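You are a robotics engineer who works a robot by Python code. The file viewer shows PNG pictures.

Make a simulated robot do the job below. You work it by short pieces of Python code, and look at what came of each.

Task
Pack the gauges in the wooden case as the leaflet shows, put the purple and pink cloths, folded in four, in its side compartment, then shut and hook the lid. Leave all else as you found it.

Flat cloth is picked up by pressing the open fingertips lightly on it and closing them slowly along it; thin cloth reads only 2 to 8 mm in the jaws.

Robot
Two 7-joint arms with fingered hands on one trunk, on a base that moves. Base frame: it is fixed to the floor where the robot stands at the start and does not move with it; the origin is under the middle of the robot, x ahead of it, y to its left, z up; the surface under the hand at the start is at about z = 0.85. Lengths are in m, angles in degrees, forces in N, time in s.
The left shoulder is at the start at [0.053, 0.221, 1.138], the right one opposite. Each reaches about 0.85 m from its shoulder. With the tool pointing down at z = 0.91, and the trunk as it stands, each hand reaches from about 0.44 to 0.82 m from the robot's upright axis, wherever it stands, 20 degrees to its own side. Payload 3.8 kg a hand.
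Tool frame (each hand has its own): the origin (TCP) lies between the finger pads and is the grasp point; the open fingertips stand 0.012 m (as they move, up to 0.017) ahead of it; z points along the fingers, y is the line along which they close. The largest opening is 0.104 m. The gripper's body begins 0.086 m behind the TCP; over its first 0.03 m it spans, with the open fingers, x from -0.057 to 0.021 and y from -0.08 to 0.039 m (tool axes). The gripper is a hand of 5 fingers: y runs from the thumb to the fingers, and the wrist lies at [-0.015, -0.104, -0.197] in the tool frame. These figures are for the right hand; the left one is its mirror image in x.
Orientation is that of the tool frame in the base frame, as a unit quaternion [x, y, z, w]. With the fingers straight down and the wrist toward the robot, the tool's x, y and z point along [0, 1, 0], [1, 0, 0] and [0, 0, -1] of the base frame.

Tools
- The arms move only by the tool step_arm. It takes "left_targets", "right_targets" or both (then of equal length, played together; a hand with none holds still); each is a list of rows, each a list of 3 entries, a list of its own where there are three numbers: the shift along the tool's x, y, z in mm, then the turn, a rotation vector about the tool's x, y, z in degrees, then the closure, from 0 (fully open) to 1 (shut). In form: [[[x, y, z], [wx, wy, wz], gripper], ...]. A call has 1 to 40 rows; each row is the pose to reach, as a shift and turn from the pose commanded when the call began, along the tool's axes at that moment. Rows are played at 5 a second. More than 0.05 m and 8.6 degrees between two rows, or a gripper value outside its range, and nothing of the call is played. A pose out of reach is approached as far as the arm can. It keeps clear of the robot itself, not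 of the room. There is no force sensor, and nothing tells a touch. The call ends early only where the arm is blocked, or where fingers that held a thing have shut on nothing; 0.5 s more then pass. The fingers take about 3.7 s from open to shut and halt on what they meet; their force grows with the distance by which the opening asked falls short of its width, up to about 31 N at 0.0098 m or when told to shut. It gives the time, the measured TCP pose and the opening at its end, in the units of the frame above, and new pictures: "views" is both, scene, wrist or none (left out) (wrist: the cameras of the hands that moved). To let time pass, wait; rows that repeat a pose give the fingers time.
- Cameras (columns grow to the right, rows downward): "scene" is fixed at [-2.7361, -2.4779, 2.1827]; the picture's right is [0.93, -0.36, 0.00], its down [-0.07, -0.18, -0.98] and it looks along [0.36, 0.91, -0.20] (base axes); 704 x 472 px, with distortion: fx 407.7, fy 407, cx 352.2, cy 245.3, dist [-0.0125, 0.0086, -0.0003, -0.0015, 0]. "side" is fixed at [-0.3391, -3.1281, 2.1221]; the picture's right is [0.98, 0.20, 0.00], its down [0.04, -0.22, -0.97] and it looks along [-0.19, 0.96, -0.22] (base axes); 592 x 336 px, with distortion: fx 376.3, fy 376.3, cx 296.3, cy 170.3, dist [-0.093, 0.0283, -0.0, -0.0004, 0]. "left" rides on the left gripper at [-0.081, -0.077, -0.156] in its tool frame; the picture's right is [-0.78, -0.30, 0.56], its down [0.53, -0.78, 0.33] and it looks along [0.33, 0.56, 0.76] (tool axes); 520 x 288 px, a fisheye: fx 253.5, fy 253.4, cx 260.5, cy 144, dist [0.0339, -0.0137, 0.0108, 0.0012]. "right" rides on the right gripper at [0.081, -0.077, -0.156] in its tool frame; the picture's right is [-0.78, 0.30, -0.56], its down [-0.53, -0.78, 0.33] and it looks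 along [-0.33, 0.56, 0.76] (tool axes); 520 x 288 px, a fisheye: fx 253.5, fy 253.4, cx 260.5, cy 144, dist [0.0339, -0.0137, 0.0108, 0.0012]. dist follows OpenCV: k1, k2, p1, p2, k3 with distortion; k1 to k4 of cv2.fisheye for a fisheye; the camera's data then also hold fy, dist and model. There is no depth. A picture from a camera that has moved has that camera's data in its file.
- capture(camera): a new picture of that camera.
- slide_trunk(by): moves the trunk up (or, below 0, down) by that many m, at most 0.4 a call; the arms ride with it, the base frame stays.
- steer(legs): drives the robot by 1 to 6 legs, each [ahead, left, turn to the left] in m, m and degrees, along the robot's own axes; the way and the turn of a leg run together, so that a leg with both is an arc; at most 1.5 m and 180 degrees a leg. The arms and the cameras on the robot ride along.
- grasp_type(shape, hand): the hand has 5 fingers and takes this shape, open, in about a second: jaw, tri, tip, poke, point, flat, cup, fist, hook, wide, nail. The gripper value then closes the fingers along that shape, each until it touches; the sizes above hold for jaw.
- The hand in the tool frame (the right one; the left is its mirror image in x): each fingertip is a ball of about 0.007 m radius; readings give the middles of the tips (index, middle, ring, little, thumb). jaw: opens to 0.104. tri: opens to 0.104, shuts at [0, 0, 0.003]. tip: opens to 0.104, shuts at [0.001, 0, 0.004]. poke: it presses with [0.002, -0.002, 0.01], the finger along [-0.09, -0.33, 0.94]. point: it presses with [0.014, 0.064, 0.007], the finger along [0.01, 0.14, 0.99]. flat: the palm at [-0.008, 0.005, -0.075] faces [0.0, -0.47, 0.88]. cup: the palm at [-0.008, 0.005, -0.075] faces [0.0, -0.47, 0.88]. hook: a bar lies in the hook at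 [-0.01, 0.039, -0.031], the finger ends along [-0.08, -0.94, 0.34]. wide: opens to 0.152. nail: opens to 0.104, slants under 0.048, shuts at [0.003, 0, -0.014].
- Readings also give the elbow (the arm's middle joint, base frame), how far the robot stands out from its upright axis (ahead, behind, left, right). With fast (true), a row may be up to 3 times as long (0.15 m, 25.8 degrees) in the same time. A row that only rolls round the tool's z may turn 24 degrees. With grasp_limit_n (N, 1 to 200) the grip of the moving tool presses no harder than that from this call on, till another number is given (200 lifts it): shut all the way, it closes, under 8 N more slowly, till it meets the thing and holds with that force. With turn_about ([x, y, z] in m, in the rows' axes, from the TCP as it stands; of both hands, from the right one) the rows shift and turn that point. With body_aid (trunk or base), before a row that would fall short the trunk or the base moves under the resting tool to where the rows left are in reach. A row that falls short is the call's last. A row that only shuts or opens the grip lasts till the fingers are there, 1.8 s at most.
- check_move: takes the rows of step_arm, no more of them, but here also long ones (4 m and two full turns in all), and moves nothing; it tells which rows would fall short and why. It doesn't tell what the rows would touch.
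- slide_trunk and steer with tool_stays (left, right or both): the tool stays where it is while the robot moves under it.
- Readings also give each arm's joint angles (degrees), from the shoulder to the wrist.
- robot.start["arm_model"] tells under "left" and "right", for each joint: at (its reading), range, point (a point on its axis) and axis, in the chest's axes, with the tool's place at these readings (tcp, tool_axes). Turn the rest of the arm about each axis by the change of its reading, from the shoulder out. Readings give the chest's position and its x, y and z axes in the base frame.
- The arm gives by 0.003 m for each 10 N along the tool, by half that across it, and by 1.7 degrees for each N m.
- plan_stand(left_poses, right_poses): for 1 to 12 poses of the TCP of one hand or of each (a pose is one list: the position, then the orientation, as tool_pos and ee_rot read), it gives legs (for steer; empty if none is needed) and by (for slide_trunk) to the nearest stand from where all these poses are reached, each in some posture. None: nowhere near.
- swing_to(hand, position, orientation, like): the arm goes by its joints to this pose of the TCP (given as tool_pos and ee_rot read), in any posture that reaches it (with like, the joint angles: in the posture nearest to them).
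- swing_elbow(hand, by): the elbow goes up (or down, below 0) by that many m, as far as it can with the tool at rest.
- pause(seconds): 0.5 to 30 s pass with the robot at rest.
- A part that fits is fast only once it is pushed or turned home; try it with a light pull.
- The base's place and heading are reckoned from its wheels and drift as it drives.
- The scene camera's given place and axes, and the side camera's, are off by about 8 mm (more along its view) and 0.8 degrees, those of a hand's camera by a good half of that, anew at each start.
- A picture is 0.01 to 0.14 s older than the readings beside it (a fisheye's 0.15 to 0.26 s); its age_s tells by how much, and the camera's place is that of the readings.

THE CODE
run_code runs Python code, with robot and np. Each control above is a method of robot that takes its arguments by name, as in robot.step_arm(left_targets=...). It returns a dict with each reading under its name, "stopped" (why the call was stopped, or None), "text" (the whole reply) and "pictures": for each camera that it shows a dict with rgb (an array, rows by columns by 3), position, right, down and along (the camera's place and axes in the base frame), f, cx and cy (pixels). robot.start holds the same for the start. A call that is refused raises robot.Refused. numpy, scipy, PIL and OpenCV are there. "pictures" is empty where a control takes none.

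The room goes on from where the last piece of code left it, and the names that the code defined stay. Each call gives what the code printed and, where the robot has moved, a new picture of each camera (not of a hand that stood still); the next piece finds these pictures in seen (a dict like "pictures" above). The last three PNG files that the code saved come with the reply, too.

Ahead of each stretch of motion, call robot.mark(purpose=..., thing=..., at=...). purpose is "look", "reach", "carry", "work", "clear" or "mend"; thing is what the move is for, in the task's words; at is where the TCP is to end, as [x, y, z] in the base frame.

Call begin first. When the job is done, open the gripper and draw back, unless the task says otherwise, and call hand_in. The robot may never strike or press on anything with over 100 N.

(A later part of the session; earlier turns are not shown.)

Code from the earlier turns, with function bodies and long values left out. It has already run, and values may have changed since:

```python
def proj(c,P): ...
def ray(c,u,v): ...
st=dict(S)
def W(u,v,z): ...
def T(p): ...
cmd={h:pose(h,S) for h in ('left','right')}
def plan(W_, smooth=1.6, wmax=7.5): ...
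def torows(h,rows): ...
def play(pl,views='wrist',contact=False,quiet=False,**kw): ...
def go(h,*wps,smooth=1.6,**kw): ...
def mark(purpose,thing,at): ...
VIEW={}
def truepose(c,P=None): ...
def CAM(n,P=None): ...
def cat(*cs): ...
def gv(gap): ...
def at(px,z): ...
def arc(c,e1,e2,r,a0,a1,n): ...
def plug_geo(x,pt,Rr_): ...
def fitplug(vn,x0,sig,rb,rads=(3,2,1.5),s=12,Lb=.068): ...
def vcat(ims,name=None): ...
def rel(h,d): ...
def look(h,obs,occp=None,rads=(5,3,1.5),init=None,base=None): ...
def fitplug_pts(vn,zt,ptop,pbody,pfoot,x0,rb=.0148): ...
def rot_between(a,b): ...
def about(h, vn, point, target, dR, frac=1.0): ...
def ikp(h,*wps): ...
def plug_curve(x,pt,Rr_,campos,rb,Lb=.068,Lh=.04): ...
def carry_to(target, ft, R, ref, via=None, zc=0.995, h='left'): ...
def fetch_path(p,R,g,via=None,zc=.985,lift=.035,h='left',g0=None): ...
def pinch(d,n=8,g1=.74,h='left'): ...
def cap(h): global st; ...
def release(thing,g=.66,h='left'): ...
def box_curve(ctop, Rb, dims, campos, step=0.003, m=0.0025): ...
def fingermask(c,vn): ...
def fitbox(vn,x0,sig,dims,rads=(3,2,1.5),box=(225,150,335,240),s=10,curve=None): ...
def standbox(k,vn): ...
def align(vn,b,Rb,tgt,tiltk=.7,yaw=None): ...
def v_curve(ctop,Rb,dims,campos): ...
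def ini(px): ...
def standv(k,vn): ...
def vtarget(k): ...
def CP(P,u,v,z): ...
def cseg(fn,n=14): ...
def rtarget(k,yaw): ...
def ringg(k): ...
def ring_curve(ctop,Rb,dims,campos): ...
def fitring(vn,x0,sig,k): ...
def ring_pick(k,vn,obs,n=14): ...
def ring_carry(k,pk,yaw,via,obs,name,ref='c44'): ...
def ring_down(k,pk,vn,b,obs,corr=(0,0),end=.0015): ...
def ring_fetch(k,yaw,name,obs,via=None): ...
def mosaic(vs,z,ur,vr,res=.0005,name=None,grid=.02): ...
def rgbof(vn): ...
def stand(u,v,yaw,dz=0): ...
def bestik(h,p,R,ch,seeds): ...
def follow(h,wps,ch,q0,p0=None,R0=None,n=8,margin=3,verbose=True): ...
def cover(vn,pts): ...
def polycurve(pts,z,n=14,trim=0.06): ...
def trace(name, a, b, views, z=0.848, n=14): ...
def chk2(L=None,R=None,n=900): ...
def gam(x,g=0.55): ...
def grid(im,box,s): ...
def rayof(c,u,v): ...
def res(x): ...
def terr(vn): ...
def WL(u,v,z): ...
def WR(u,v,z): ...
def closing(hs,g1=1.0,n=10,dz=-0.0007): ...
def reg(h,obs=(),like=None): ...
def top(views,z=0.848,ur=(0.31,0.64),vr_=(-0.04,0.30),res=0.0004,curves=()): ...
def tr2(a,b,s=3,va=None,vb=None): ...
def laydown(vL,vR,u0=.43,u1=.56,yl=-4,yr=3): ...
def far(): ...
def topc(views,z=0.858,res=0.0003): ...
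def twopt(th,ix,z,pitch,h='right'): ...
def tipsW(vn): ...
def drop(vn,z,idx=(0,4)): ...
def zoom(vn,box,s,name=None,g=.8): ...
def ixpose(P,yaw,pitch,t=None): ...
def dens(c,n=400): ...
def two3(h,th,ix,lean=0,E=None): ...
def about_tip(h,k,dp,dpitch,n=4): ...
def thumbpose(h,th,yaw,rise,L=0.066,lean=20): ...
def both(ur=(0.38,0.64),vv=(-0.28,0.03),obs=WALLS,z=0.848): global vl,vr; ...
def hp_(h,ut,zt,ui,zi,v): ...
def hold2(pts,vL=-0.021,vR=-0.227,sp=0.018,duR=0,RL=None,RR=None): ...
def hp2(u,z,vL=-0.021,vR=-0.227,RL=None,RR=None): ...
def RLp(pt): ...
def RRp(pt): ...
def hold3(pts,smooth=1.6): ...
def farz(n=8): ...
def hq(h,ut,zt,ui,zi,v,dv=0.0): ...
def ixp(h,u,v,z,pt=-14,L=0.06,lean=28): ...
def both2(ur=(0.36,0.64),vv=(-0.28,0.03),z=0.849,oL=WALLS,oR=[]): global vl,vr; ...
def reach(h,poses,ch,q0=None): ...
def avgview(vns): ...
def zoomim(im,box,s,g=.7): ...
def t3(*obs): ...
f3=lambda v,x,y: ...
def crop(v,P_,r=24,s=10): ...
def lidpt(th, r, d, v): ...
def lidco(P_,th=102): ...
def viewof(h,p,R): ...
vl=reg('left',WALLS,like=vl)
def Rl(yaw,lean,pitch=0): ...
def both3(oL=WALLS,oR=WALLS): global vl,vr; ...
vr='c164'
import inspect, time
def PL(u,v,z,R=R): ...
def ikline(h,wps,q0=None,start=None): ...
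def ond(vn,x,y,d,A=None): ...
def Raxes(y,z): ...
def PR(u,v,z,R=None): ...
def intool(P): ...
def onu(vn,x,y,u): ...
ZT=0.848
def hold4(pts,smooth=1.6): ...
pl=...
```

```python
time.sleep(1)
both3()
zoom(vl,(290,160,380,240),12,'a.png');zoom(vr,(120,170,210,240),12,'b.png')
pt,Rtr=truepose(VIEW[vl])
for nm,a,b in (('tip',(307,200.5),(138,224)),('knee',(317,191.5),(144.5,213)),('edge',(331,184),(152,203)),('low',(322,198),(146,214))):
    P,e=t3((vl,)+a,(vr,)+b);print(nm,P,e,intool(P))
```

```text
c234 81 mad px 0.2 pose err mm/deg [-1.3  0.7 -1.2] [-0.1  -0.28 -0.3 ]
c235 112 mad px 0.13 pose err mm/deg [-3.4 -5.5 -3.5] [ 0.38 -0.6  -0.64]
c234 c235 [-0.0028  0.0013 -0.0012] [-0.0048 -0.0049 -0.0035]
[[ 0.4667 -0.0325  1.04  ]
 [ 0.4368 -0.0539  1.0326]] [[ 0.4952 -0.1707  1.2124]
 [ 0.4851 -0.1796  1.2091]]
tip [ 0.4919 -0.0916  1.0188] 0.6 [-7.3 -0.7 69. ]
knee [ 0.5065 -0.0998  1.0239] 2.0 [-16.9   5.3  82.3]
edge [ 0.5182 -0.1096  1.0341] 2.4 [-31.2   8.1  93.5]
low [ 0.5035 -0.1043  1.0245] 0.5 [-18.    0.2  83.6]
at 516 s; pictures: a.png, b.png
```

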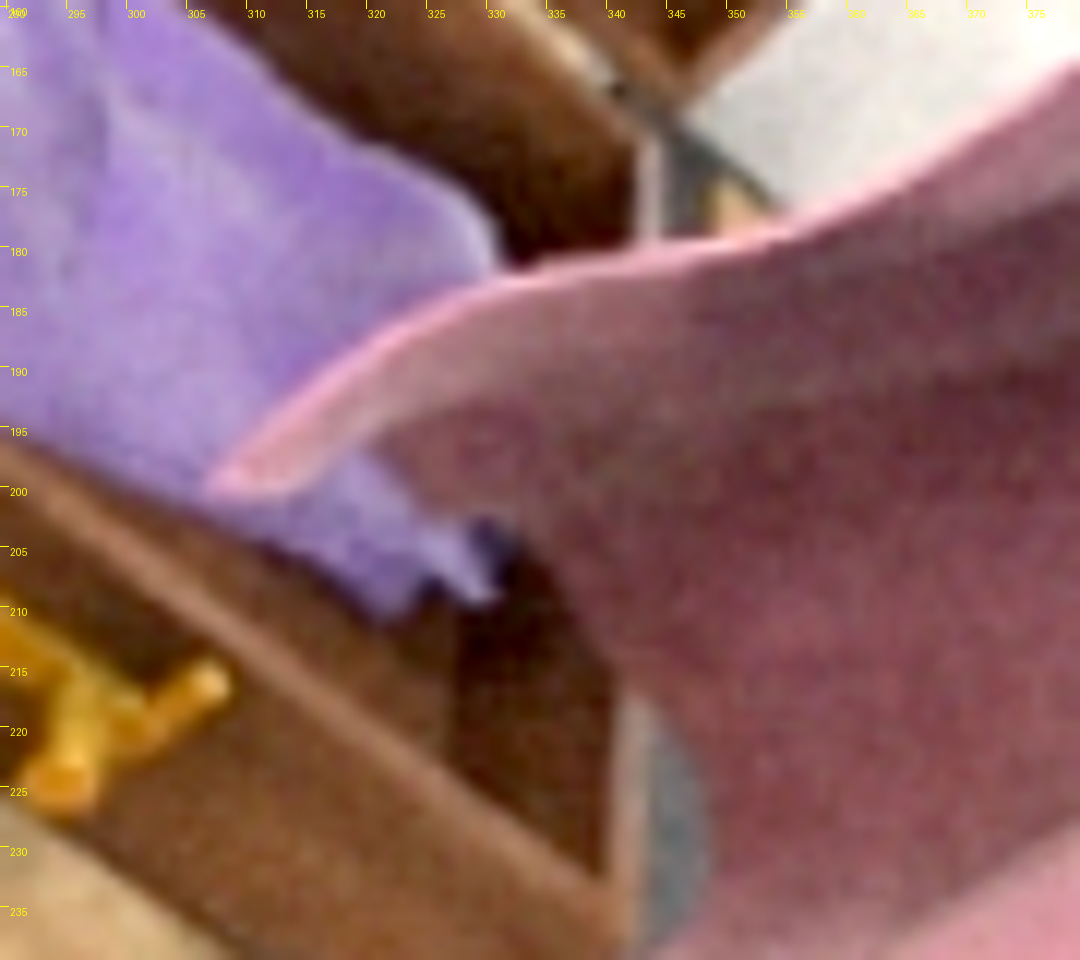

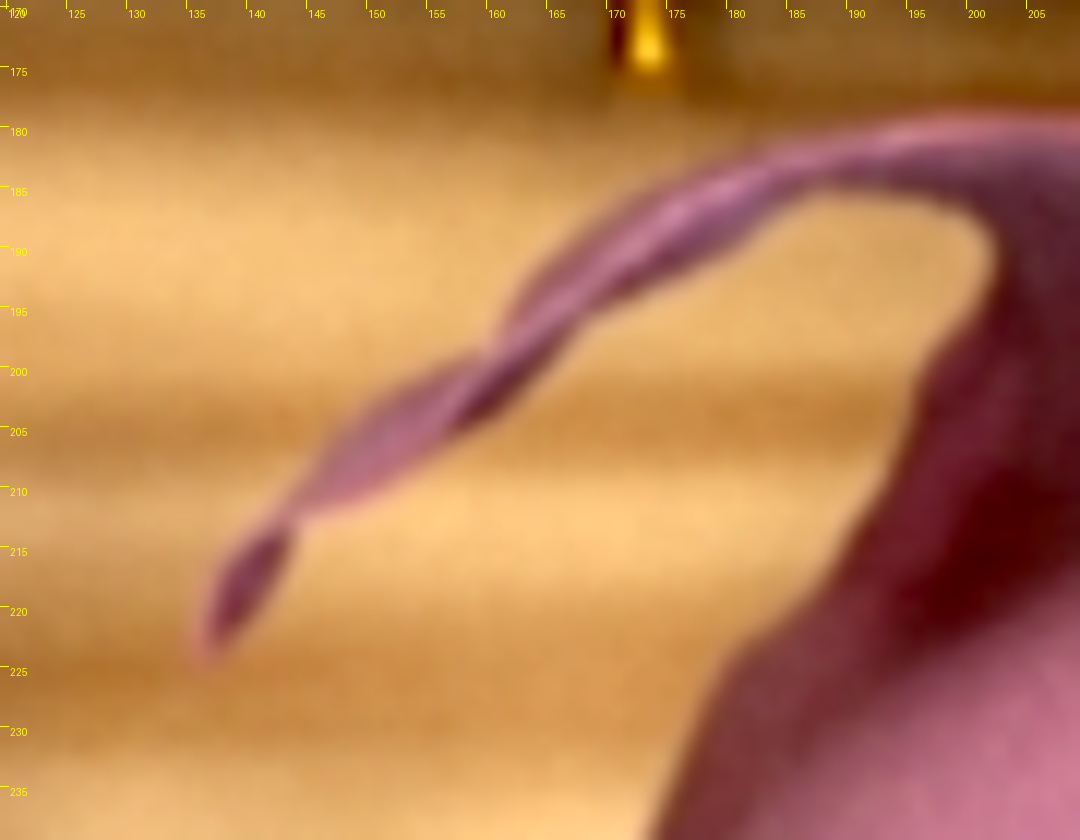

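```python
def curvehit(va,px,vb,poly,tr=(0.15,0.45)):
    poly=np.array(poly,float);pts=np.vstack([np.linspace(poly[i],poly[i+1],30) for i in range(len(poly)-1)])
    c=CAM(va);rr=ray(c,*px);rr/=np.linalg.norm(rr);best=None
    for t in np.arange(*tr,0.0005):
        P=np.array(c['position'])+t*rr;d=np.linalg.norm(pts-proj(CAM(vb),P),axis=1).min()
        if best is None or d<best[0]: best=(d,T(P))
    return best[1],round(best[0],1)
poly=[(136.5,225),(140,218),(144,212.5),(152,206),(160,200),(168,193),(176,187),(185,183),(195,181)]
for px in ((306.5,200.3),(313,194.5),(320,188.5),(330,183),(343,181),(355,179),(314,200.5),(320,196),(326,203),(334,205)):
    P,e=curvehit(vl,px,vr,poly);print(px,P,e,intool(P))
```

```text
(306.5, 200.3) [ 0.4905 -0.0896  1.02  ] 0.4 [-7.6 -0.5 66.4]
(313, 194.5) [ 0.4899 -0.0885  1.0304] 1.3 [-17.2  -0.1  62. ]
(320, 188.5) [ 0.4891 -0.0876  1.0411] 2.1 [-26.9  -0.1  57.5]
(330, 183) [ 0.4872 -0.0884  1.0533] 1.3 [-38.4  -2.   53.2]
(343, 181) [ 0.5048 -0.1045  1.0538] 0.1 [-46.2   1.2  75.5]
(355, 179) [ 0.5109 -0.1144  1.0608] 0.1 [-56.4  -0.4  84.2]
(314, 200.5) [ 0.5111 -0.1059  1.0102] 0.0 [-6.2  4.9 93.9]
(320, 196) [ 0.5088 -0.1046  1.0211] 0.0 [-15.8   4.   88.1]
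(326, 203) [ 0.5254 -0.1257  1.0072] 0.0 [-10.9   3.2 117.9]
(334, 205) [ 0.5389 -0.1428  1.0026] 0.1 [-13.4   2.6 140.1]
at 516 s; pictures: none, as the robot has not moved
```

```python
p,Rc=cmd['left']
tgt=p+Rc@np.array([-0.0225,0.001,0.079])
mark('mend','pink cloth second corner',tgt)
r=go('left',(p+Rc@np.array([-0.021,0.0,0.045]),Rc,gv(0.022),0.025),(tgt,Rc,gv(0.020),0.012),views=None)
time.sleep(0.5)
both3()
zoom(vl,(225,140,345,240),10,'a.png');zoom(vr,(95,165,210,260),10,'b.png')
```

```text
left T [ 0.5056 -0.1017  1.032 ] yaw,pitch,roll [ 40.    0.2 -71.8] gap 0.0182 q [52.3, 15.9, -65.1, 122.4, -17.0, -84.4, 138.0] t 517.4
   err mm [0.4 0.8 0.8] rows 7
c236 46 mad px 0.19 pose err mm/deg [-2.1  0.3 -1.2] [-0.25 -0.35 -0.26]
c237 108 mad px 0.11 pose err mm/deg [-3.8 -5.9 -3.6] [ 0.43 -0.62 -0.77]
c236 c237 [-0.0035  0.0009 -0.0012] [-0.0051 -0.0053 -0.0036]
[[ 0.5183 -0.0952  1.0368]
 [ 0.4924 -0.1121  1.0299]] [[ 0.4954 -0.1712  1.2121]
 [ 0.4852 -0.18    1.2088]]
at 518 s; pictures: scene, left, side, a.png, b.png
```

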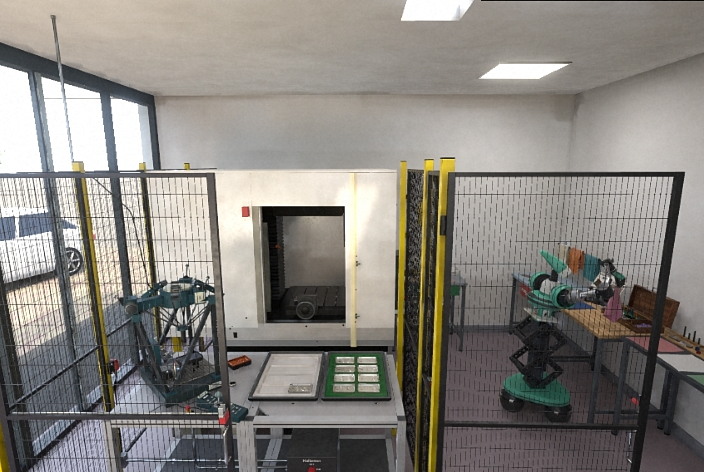

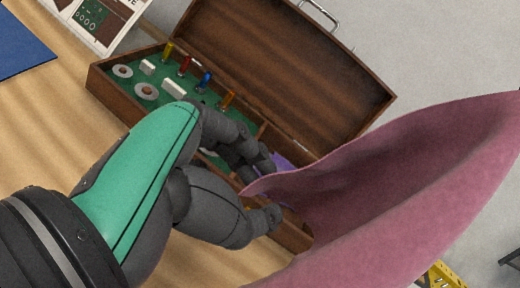

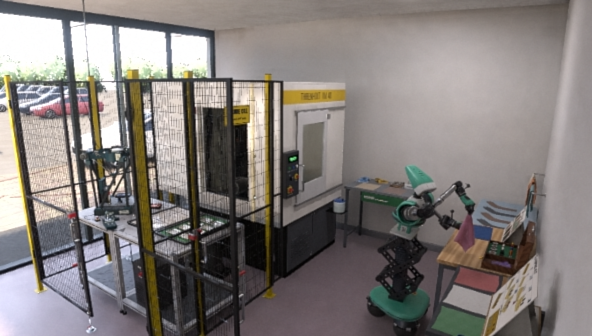

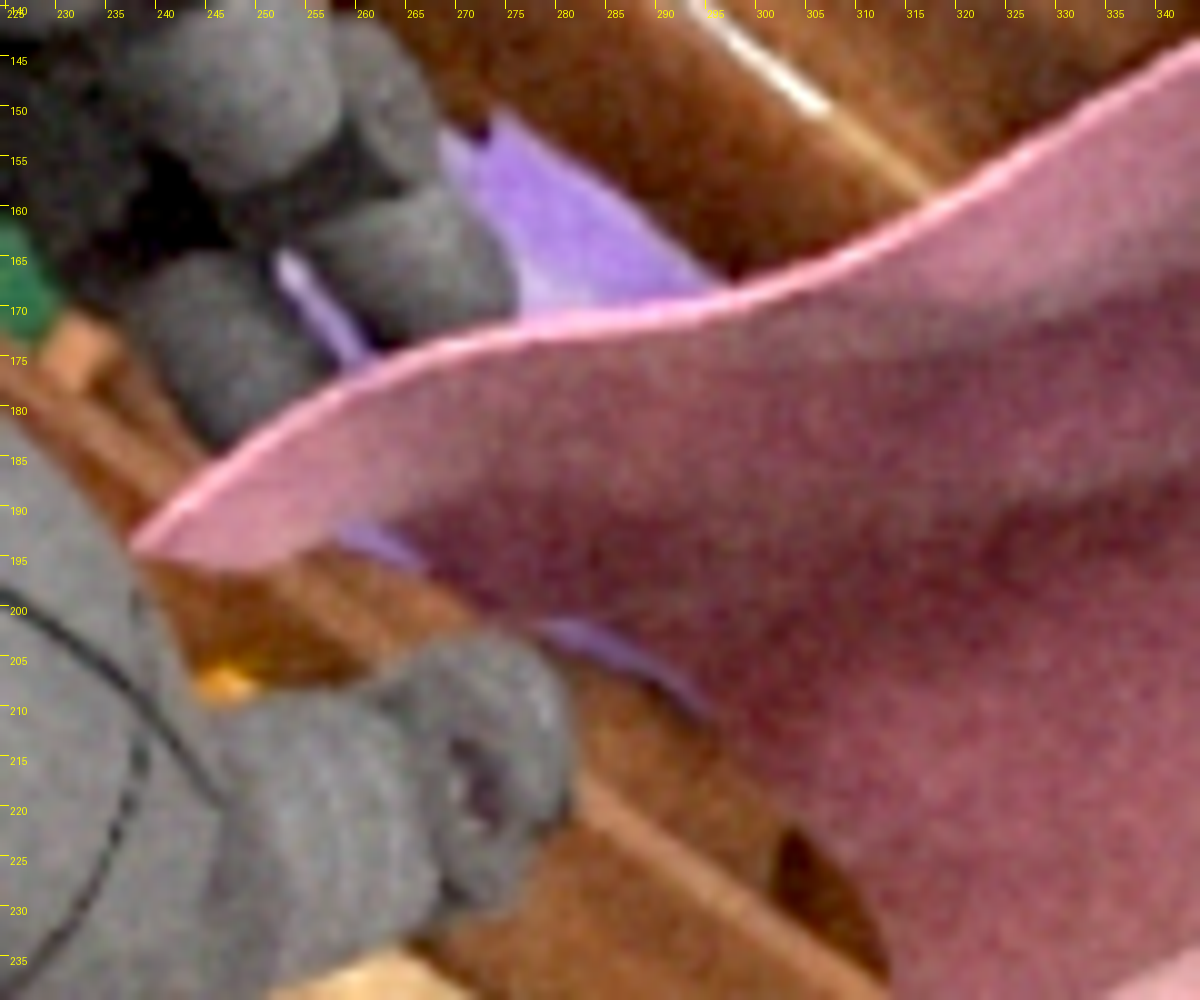

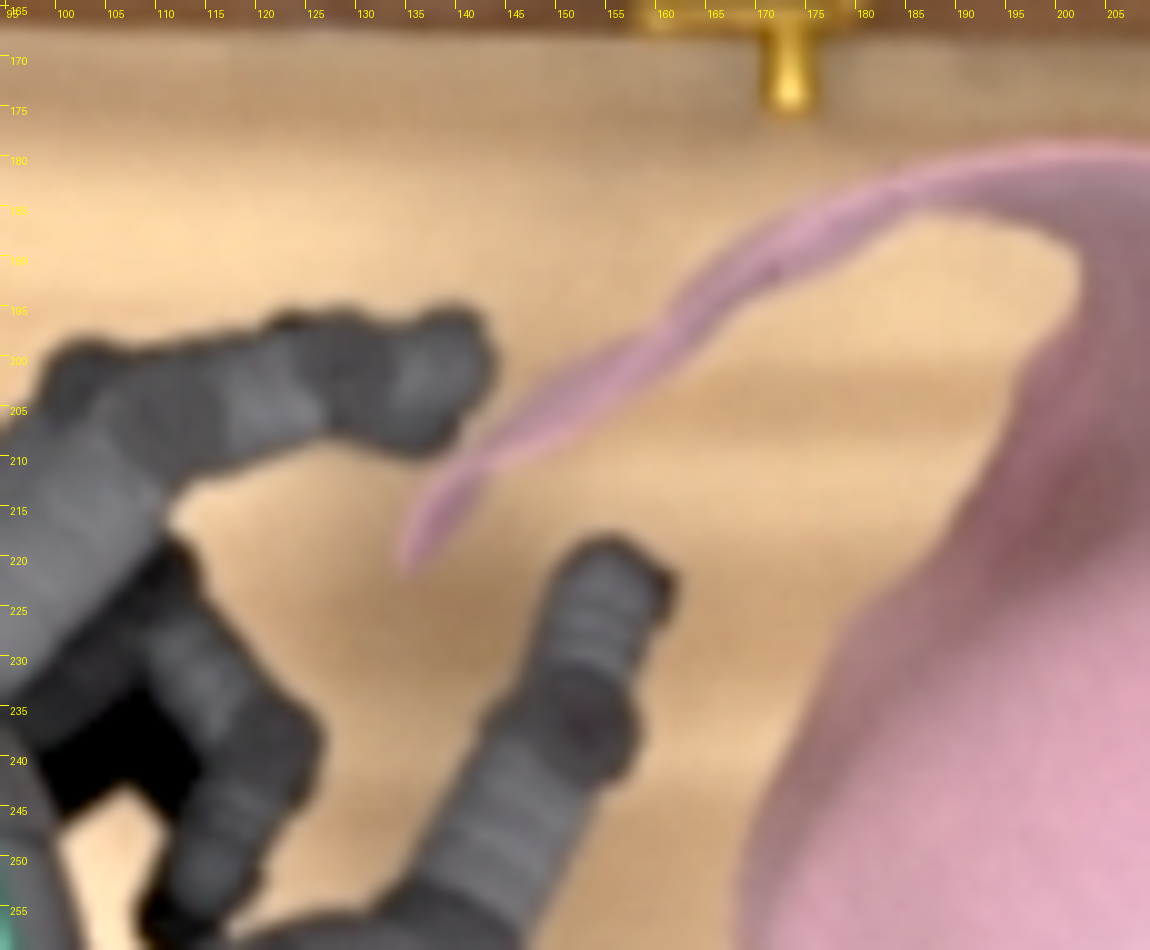

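```python
pt,Rtr=truepose(VIEW[vl]);P,e=t3((vl,237.5,194),(vr,135.5,222));print(P,e,intool(P))
r=play({'left':[(cmd['left'][0],cmd['left'][1],1.0)]},views=None,contact=True,grasp_limit_n=10)
both3()
print(st['left_fingertips'],st['right_fingertips'])
zoom(vl,(225,140,345,240),10,'a.png');zoom(vr,(95,165,210,260),10,'b.png')
```

```text
[ 0.4946 -0.0884  1.0194] 0.7 [ 15.3   2.1 -10.1]
left T [ 0.5055 -0.1015  1.0319] yaw,pitch,roll [ 40.    0.2 -71.8] gap 0.0 q [52.2, 15.9, -65.1, 122.5, -17.0, -84.4, 138.0] t 519.4
   err mm [-0.1  0.3 -0.1] rows 1
c238 49 mad px 0.17 pose err mm/deg [-2.3  0.1 -1.1] [-0.27 -0.39 -0.27]
c239 110 mad px 0.11 pose err mm/deg [-4.  -6.1 -3.6] [ 0.45 -0.65 -0.79]
c238 c239 [-0.0038  0.0007 -0.0011] [-0.0053 -0.0055 -0.0036]
[[ 0.5076 -0.1048  1.039 ]
 [ 0.4978 -0.1086  1.0292]] [[ 0.4951 -0.1713  1.2121]
 [ 0.485  -0.1801  1.2087]]
[[-0.0099, 0.0019, 0.004], [0.0092, 0.0037, 0.0065], [0.0254, -0.007, -0.0547], [0.0354, -0.0084, -0.062], [0.0004, -0.0081, 0.0038]] [[0.0105, -0.0002, 0.0033], [-0.0051, 0.0044, 0.0061], [-0.0248, -0.0045, -0.0656], [-0.0367, -0.0061, -0.0697], [-0.0026, -0.0044, 0.0047]]
at 521 s; pictures: scene, left, side, a.png, b.png
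```

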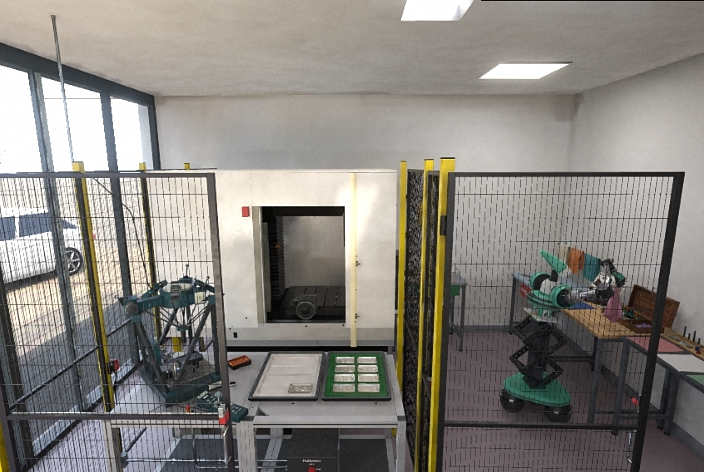

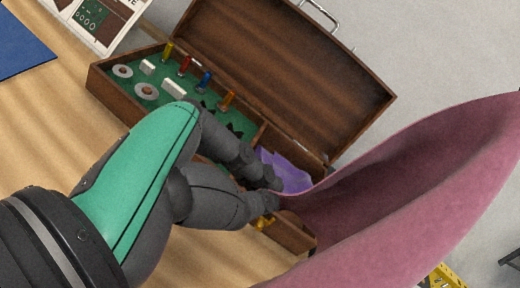

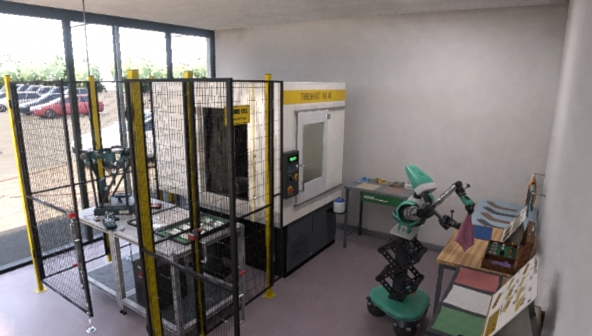

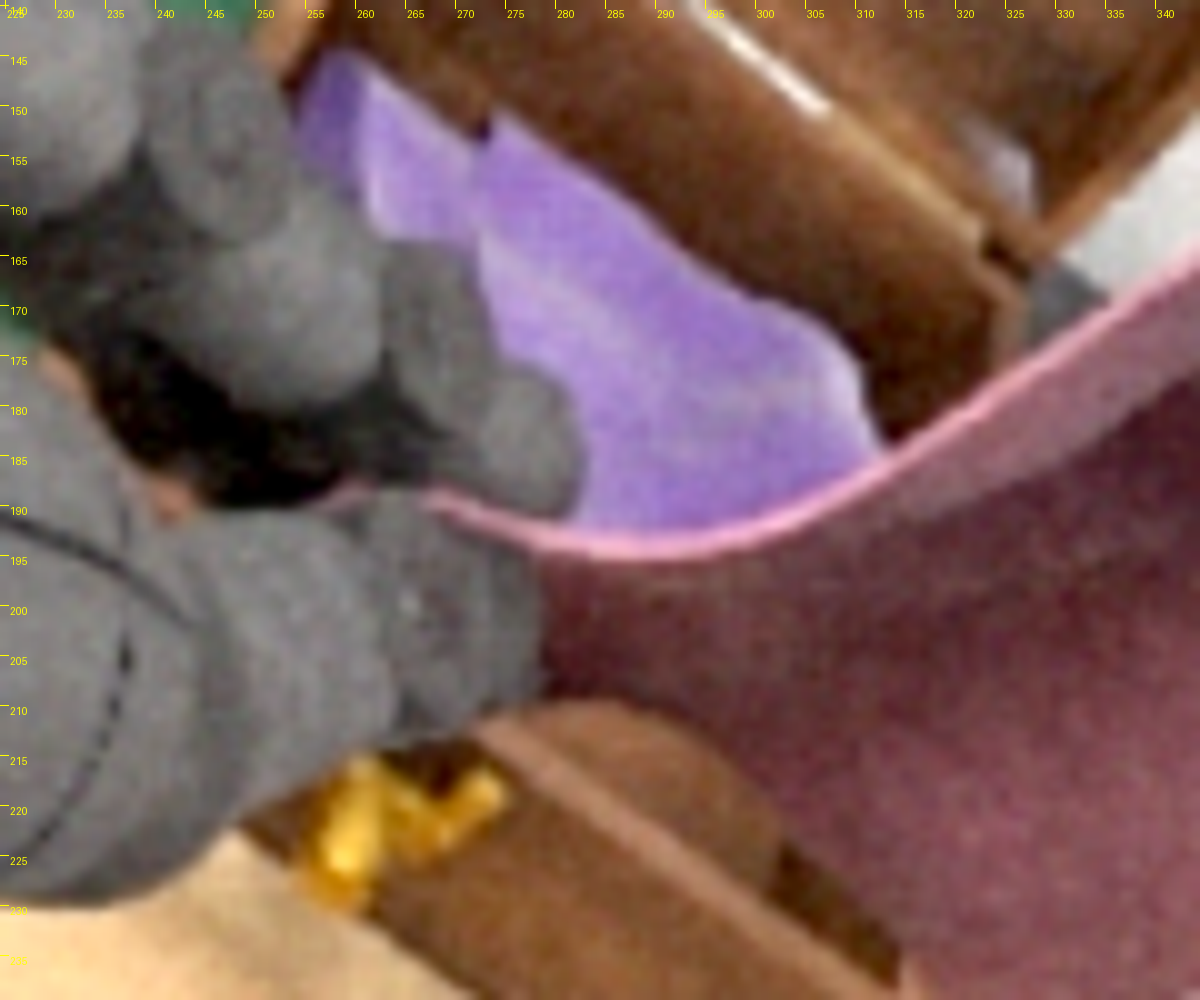

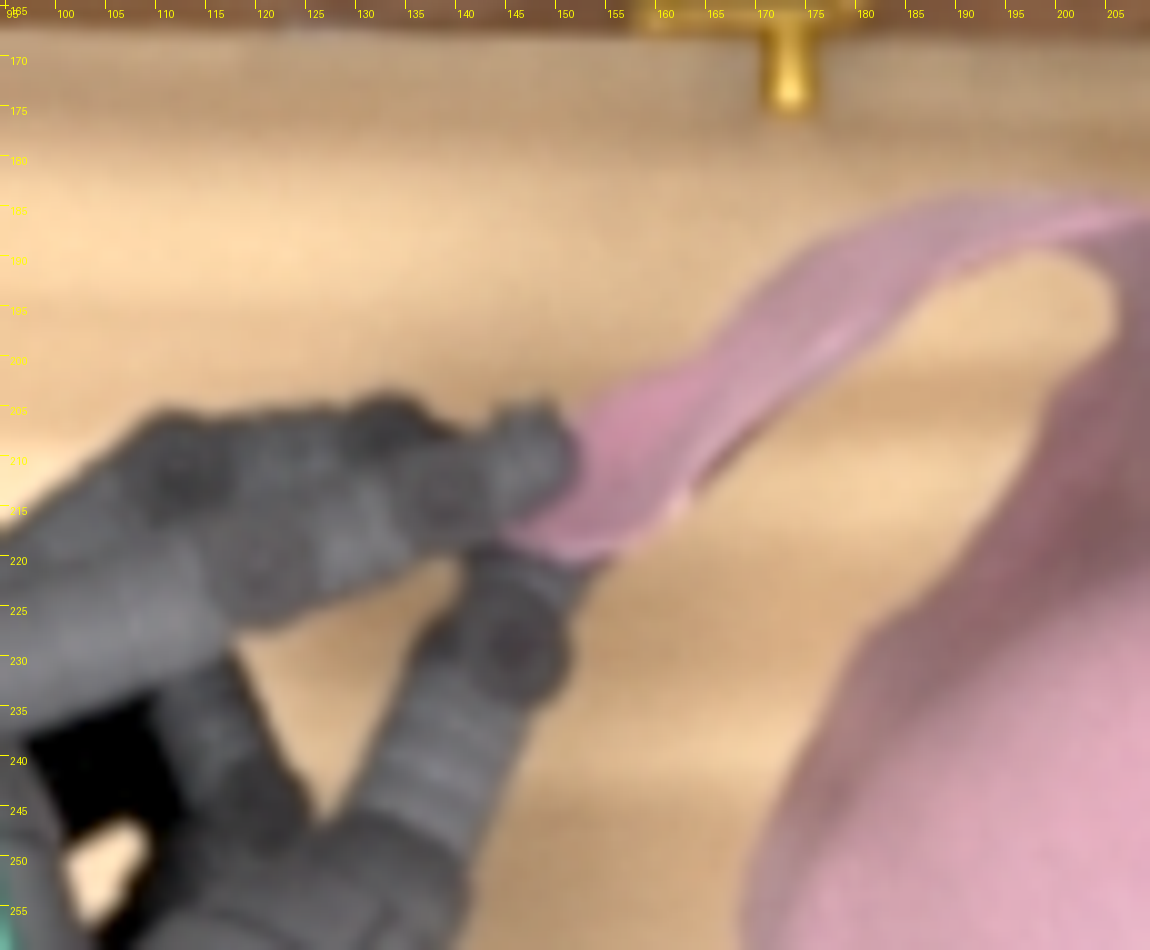

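```python
eL=np.array([0.0,0.0005,-0.001]);eR=np.array([-0.004,-0.005,-0.004])
tL=np.array([0.0,-0.003,0.0045]);tR=np.array([0.001,-0.001,0.0045])
def hold4(pts,smooth=1.6,pre=None):
    W_={'left':[],'right':[]} if pre is None else pre
    for w in pts:
        u,h,tilt,sp=w[:4];vv=w[4] if len(w)>4 else (-0.015,-0.220);du=w[5] if len(w)>5 else 0
        RL_=Rl(-8,-12,tilt);RR_=Rl(0,12,tilt)
        W_['left'].append((W(*(np.array([u,vv[0],ZT+h])-eL))-RL_@tL,RL_,1.0,sp))
        W_['right'].append((W(*(np.array([u+du,vv[1],ZT+h])-eR))-RR_@tR,RR_,1.0,sp))
    return plan(W_,smooth)
pl=hold4([(0.405,0.272,0,0.025)],smooth=3,pre={'left':[(W(0.465,-0.052,1.07),Rl(18,-45,0),1.0,0.025)],'right':[(W(0.462,-0.195,1.185),Rl(-15,10,0),1.0,0.025)]})
print(len(pl['left']),[round(float(np.linalg.norm(a[0]-b[0])),3) for a,b in zip(pl['left'],pl['right'])])
t=robot.check_move(**{h+'_targets':torows(h,pl[h]) for h in pl})['text'];print(t[:200])
if t.startswith('every'):
    mark('work','pink cloth',pl['right'][-1][0])
    r=play(pl,views=None)
    time.sleep(2)
    both3();farz()
    print(st['left_fingertips'],st['right_fingertips'])
```

```text
14 [0.198, 0.195, 0.19, 0.185, 0.183, 0.182, 0.181, 0.18, 0.181, 0.184, 0.19, 0.196, 0.2, 0.202]
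every row is in reach
left fingertips at the last pose, as now bent (base frame): [[0.371, -0.17, 1.123], [0.38, -0.157, 1.118], [0.388, -0.124, 1.183], [0.394, -0.113, 1.185], [0.368, -0.158, 1.121]]
left T [ 0.4081 -0.0155  1.1246] yaw,pitch,roll [ -7.6   0.2 -12.3] gap 0.0 q [95.8, 28.0, -54.6, 122.5, 68.9, -104.2, 79.8] t 524.0
   err mm [-0.  -0.5 -0.8] rows 14
right T [ 0.4109 -0.2174  1.1278] yaw,pitch,roll [-0.1  0.1 11.9] gap 0.0 q [118.9, 80.7, -74.4, 131.3, 93.0, -83.4, 57.1] t 524.0
   err mm [ 0.9 -0.5 -0.4] rows 14
c240 82 mad px 0.15 pose err mm/deg [-2.1 -0.1 -1.6] [-0.22 -0.36 -0.17]
c241 103 mad px 0.17 pose err mm/deg [-4.7 -5.6 -4.5] [ 0.55 -0.54 -0.75]
c240 c241 [-0.0036  0.0005 -0.0016] [-0.006  -0.0051 -0.0045]
[[ 0.4047 -0.0248  1.1211]
 [ 0.3985 -0.0147  1.1184]] [[ 0.4041 -0.2131  1.1222]
 [ 0.3995 -0.2239  1.1182]]
[[-0.009, 0.0015, 0.0039], [0.0068, 0.0026, 0.0049], [0.0256, -0.0037, -0.065], [0.0372, -0.0058, -0.0702], [0.0005, -0.006, 0.0045]] [[0.0089, -0.0009, 0.0031], [-0.0051, 0.0044, 0.0061], [-0.0248, -0.0045, -0.0656], [-0.0367, -0.0061, -0.0697], [-0.0026, -0.0054, 0.0046]]
at 525 s; pictures: scene, right, left, side, a.png, b.png, f.png
```

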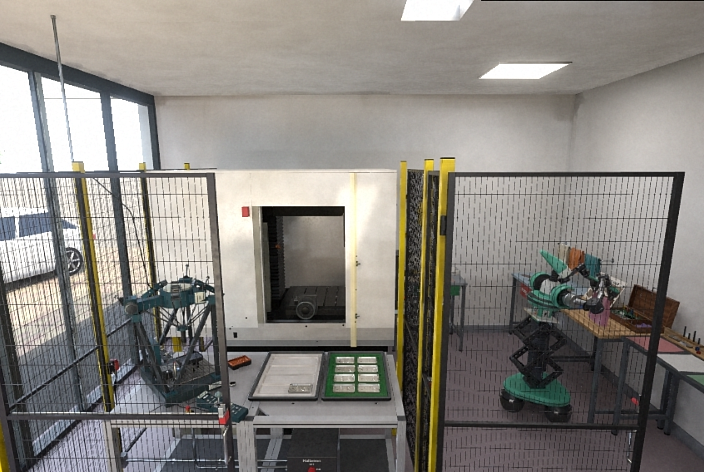

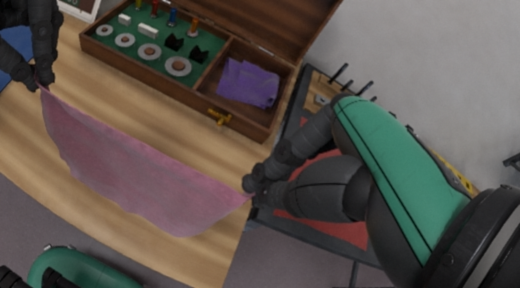

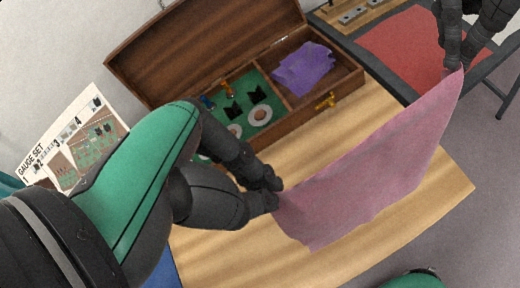

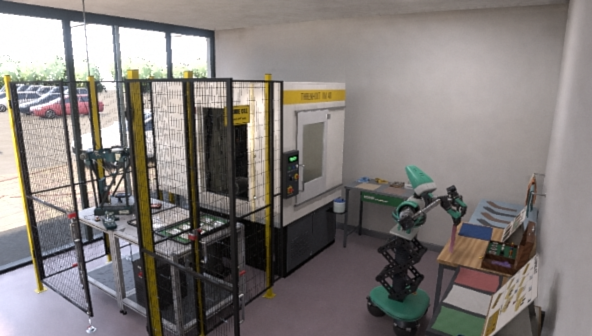

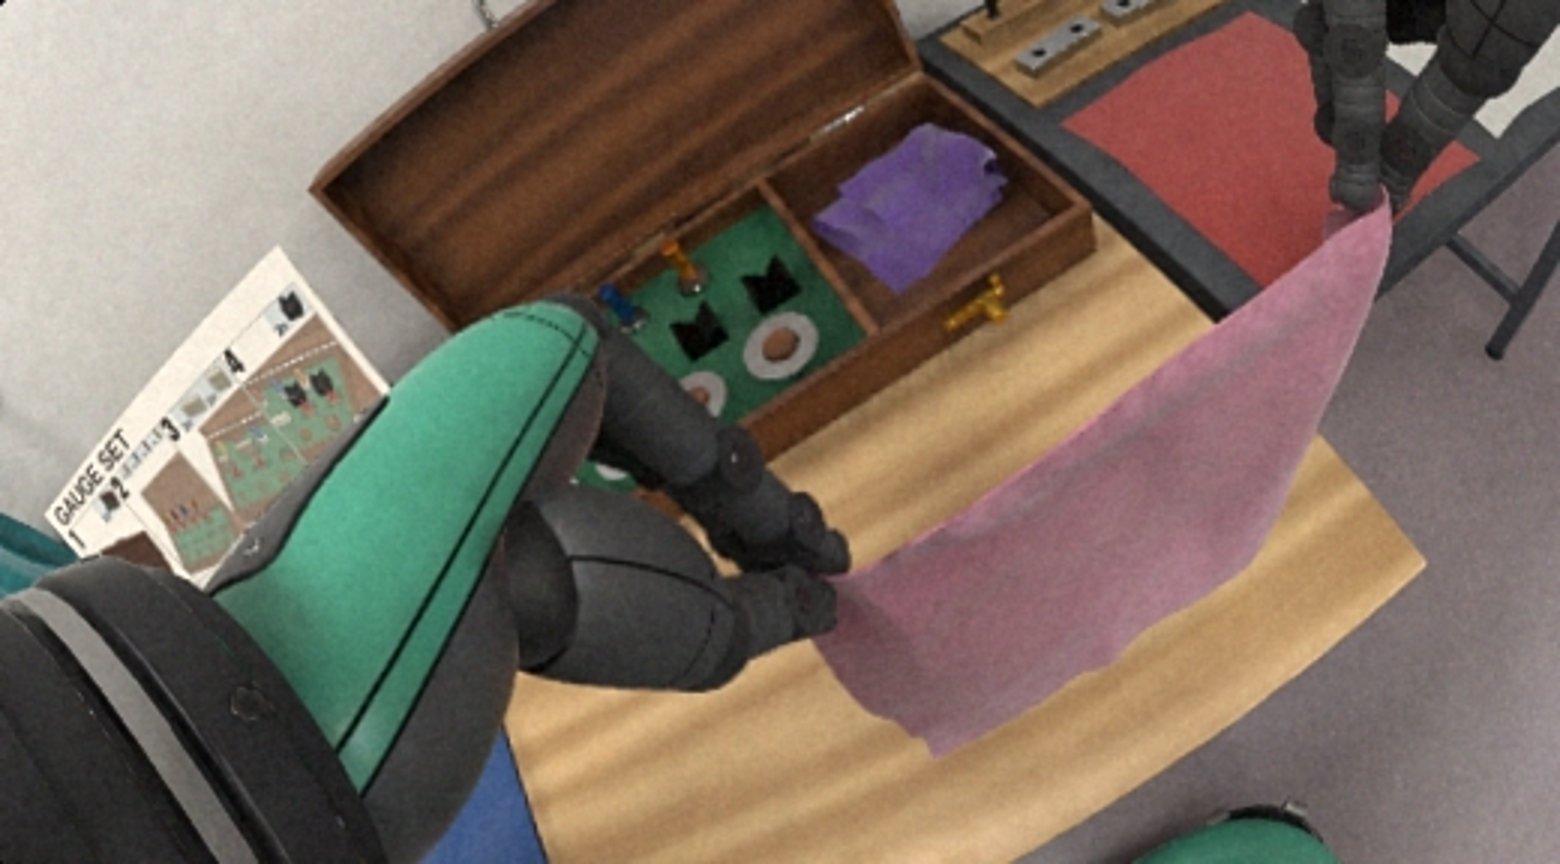

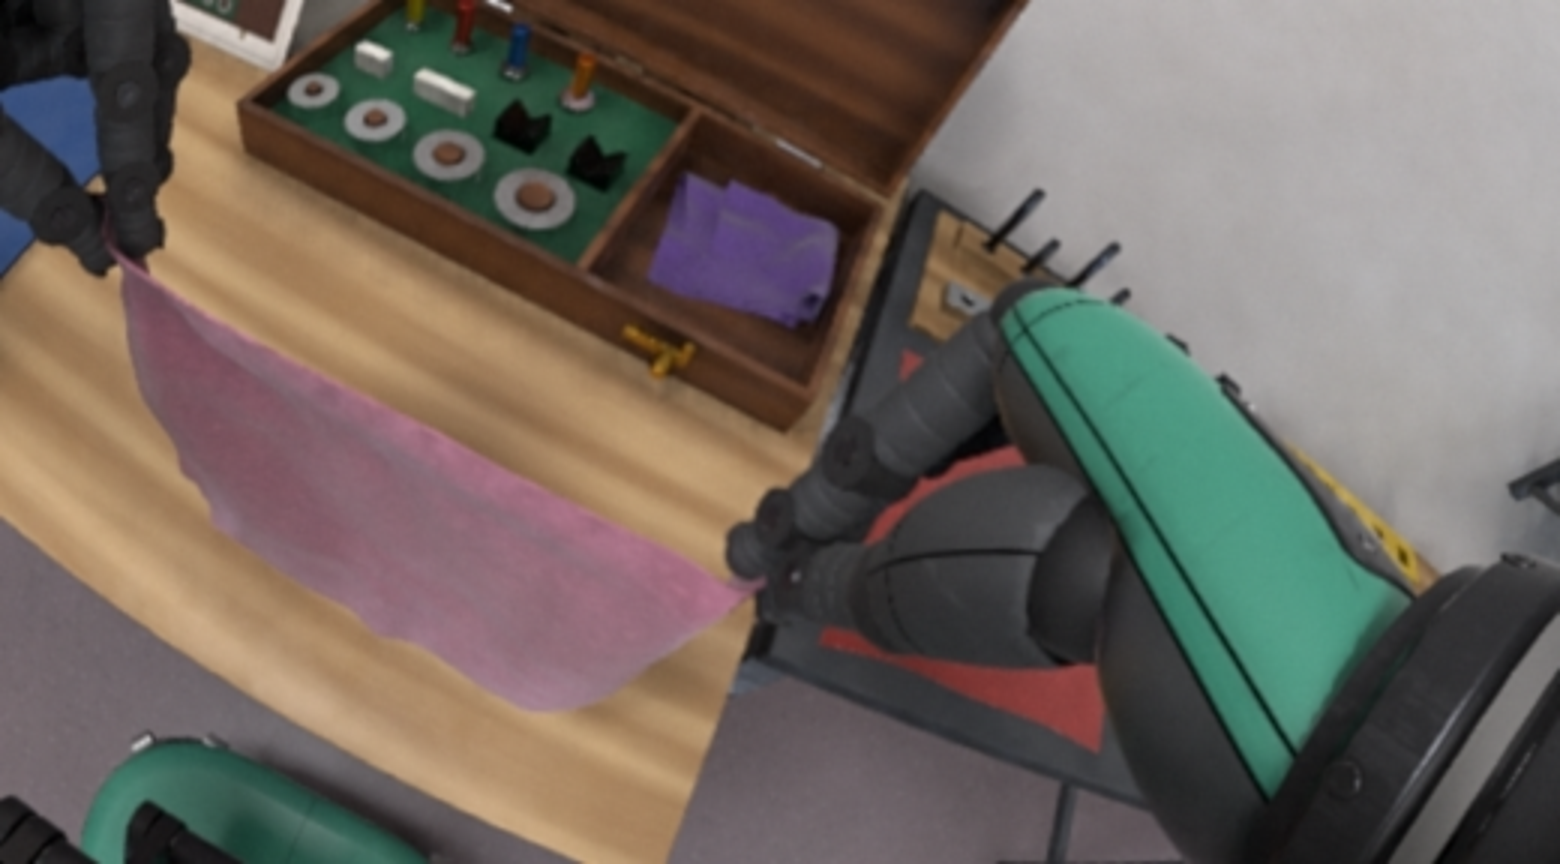

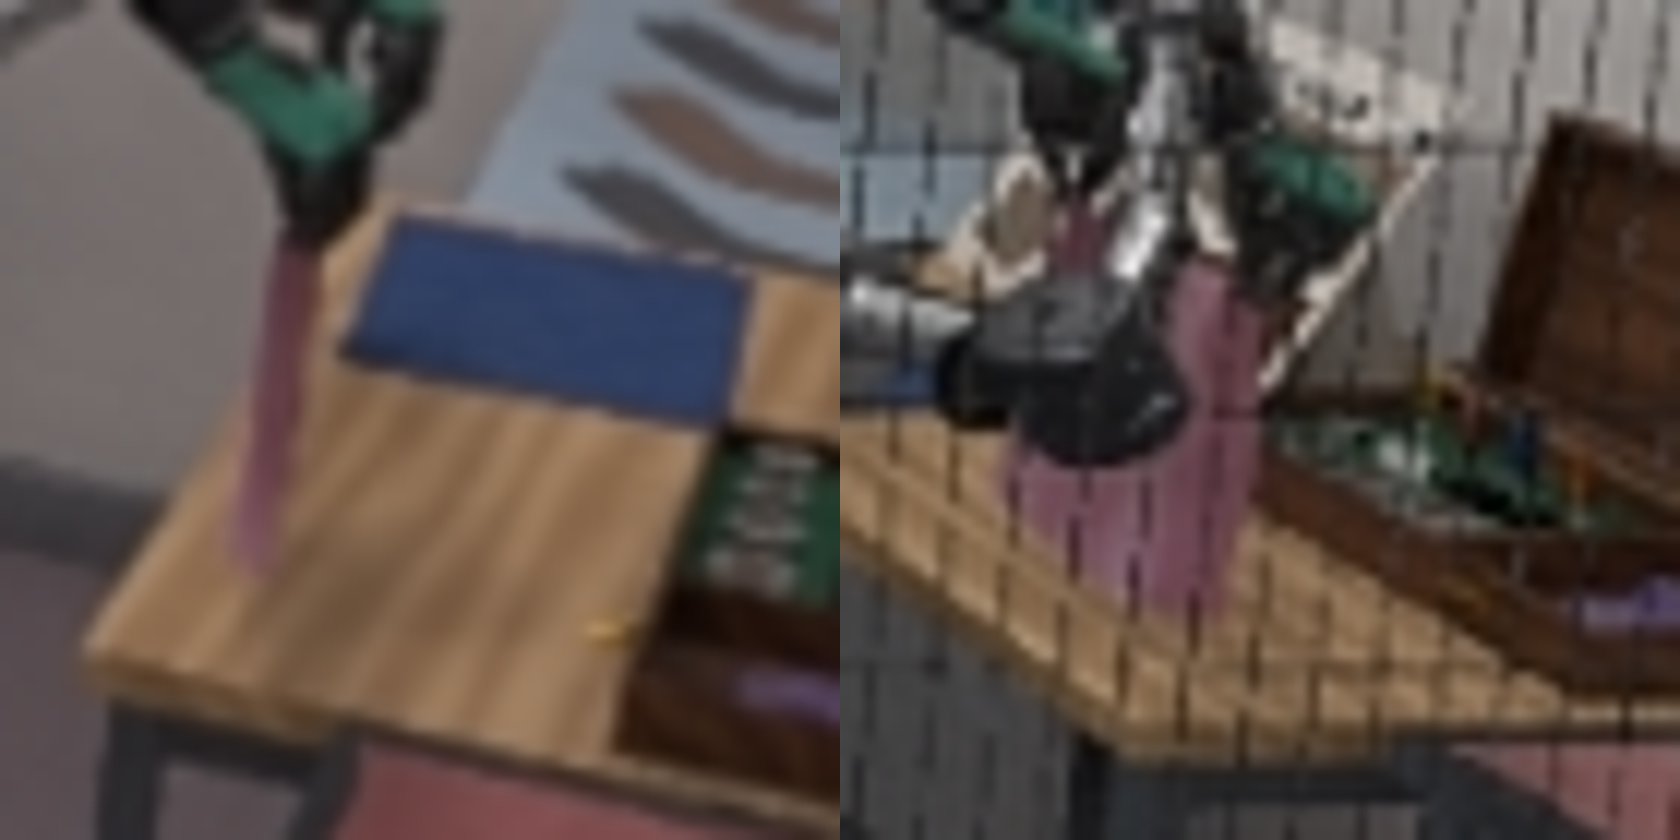

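```python
print('BL',t3(f3(vl,935,758),f3(vr,213,528)))
print('BR',t3(f3(vl,1255,562),f3(vr,540,710)))
print('mid',t3(f3(vl,1112,665),f3(vr,385,638)))
zoom(vl,(380,50,480,220),6,'a.png');zoom(vr,(130,170,270,250),8,'b.png')
for z in (0.875,0.885): print([np.round(proj(CAM(v),W(u,-0.24,z)),1) for v in (vl,vr) for u in (0.38,0.40,0.43)])
```

```text
BL (array([0.384 , 0.0094, 0.8832]), np.float64(0.7))
BR (array([ 0.3782, -0.1918,  0.8793]), np.float64(1.1))
mid (array([ 0.3815, -0.0983,  0.8522]), np.float64(0.2))
[array([436.9, 169.1]), array([429.4, 160.4]), array([418.3, 147.9]), array([207. , 248.6]), array([211.4, 237.3]), array([217.8, 220.9])]
[array([438.2, 166.8]), array([430.5, 158. ]), array([419.1, 145.3]), array([208.3, 248.2]), array([212.7, 236.7]), array([219.2, 219.9])]
at 525 s; pictures: a.png, b.png
```

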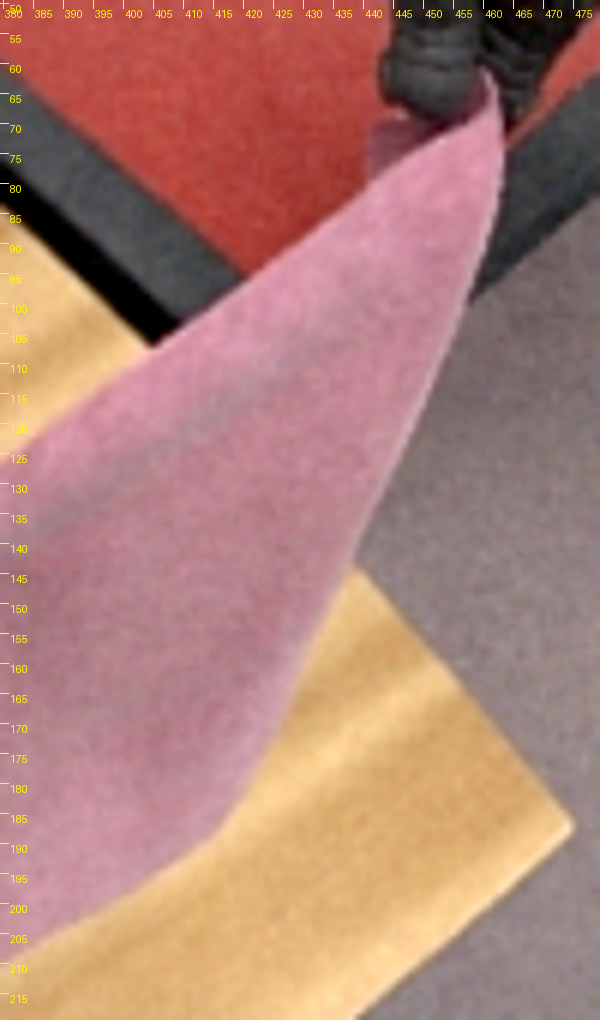

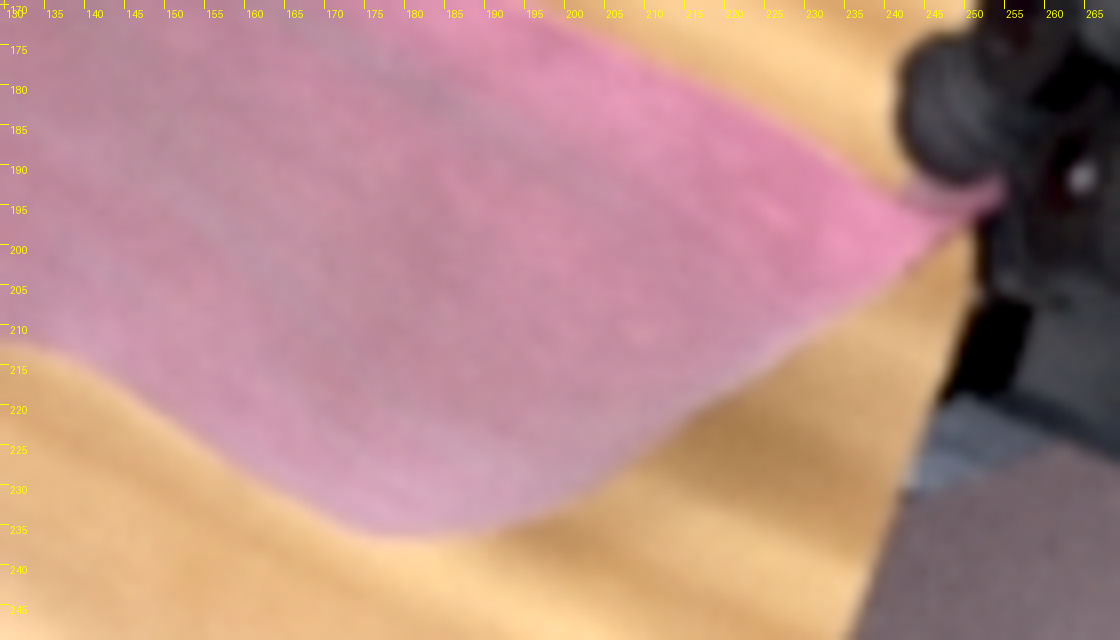

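```python
eL=np.array([-0.002,0.0005,-0.0015]);eR=np.array([-0.005,-0.005,-0.0045])
def hold5(pts,smooth=1.6):
    W_={'left':[],'right':[]}
    for w in pts:
        u,h,tilt,yr,sp=w[:5];vv=w[5] if len(w)>5 else (-0.015,-0.222);du=w[6] if len(w)>6 else 0
        RL_=Rl(-8,-12,tilt);RR_=Rl(yr,12,tilt)
        W_['left'].append((W(*(np.array([u,vv[0],ZT+h])-eL))-RL_@tL,RL_,1.0,sp))
        W_['right'].append((W(*(np.array([u+du,vv[1],ZT+h])-eR))-RR_@tR,RR_,1.0,sp))
    return plan(W_,smooth)
B0=[(0.555,0.268,0,-30,0.022)]
B1=[(0.545,0.248,0,-30,0.014),(0.515,0.234,0,-30,0.014),(0.475,0.212,0,-25,0.014),(0.438,0.176,0,-18,0.016),(0.405,0.132,0,-10,0.016)]
B2=[(0.44,0.11,-3,-5,0.016),(0.485,0.083,-6,0,0.016),(0.512,0.045,-9,0,0.014),(0.523,0.018,-12,0,0.01)]
pl=hold5(B0+B1+B2);print(len(pl['left']))
t=robot.check_move(**{h+'_targets':torows(h,pl[h][:40]) for h in pl})['text'];print(t[:300])
if t.startswith('every'):
    pl=hold5(B0,smooth=4)
    mark('work','pink cloth',pl['right'][-1][0])
    r=play(pl,views=None)
    time.sleep(2)
    both3();farz()
    print(st['left_fingertips'],st['right_fingertips'])
```

```text
35
every row is in reach
left fingertips at the last pose, as now bent (base frame): [[0.483, -0.212, 0.869], [0.492, -0.2, 0.864], [0.514, -0.175, 0.929], [0.52, -0.164, 0.932], [0.481, -0.2, 0.869]]
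right fingertips at the last pose, as now bent (base frame): [[0.419, -0.384, 0.874], [0.418, -0.398, 
left T [ 0.5599 -0.0158  1.1215] yaw,pitch,roll [ -8.3  -0.3 -11.7] gap 0.0 q [98.3, 22.9, -61.1, 91.6, 64.5, -89.8, 57.7] t 527.9
   err mm [-0.2 -0.8 -0.4] rows 11
right T [ 0.5602 -0.2185  1.1243] yaw,pitch,roll [-29.5  -0.1  11.9] gap 0.0 q [117.2, 55.4, -83.5, 105.2, 71.7, -90.8, 80.7] t 527.9
   err mm [ 0.3  0.6 -0.4] rows 11
c242 64 mad px 0.18 pose err mm/deg [-1.9 -0.8 -2. ] [-0.26 -0.41 -0.01]
c243 99 mad px 0.14 pose err mm/deg [-4.1 -7.8 -4.1] [ 0.38 -0.61 -0.81]
c242 c243 [-0.0034 -0.0001 -0.002 ] [-0.0055 -0.0072 -0.0041]
[[ 0.5566 -0.0257  1.1175]
 [ 0.5505 -0.0155  1.1149]] [[ 0.5587 -0.2172  1.1191]
 [ 0.5502 -0.2244  1.1163]]
[[-0.009, 0.0015, 0.0039], [0.0068, 0.0026, 0.0049], [0.0256, -0.0037, -0.065], [0.0372, -0.0058, -0.0702], [0.0005, -0.006, 0.0045]] [[0.0089, -0.0009, 0.0031], [-0.0051, 0.0044, 0.0061], [-0.0248, -0.0045, -0.0656], [-0.0367, -0.0061, -0.0697], [-0.002, -0.0046, 0.0036]]
at 528 s; pictures: scene, right, left, side, a.png, b.png, f.png
```

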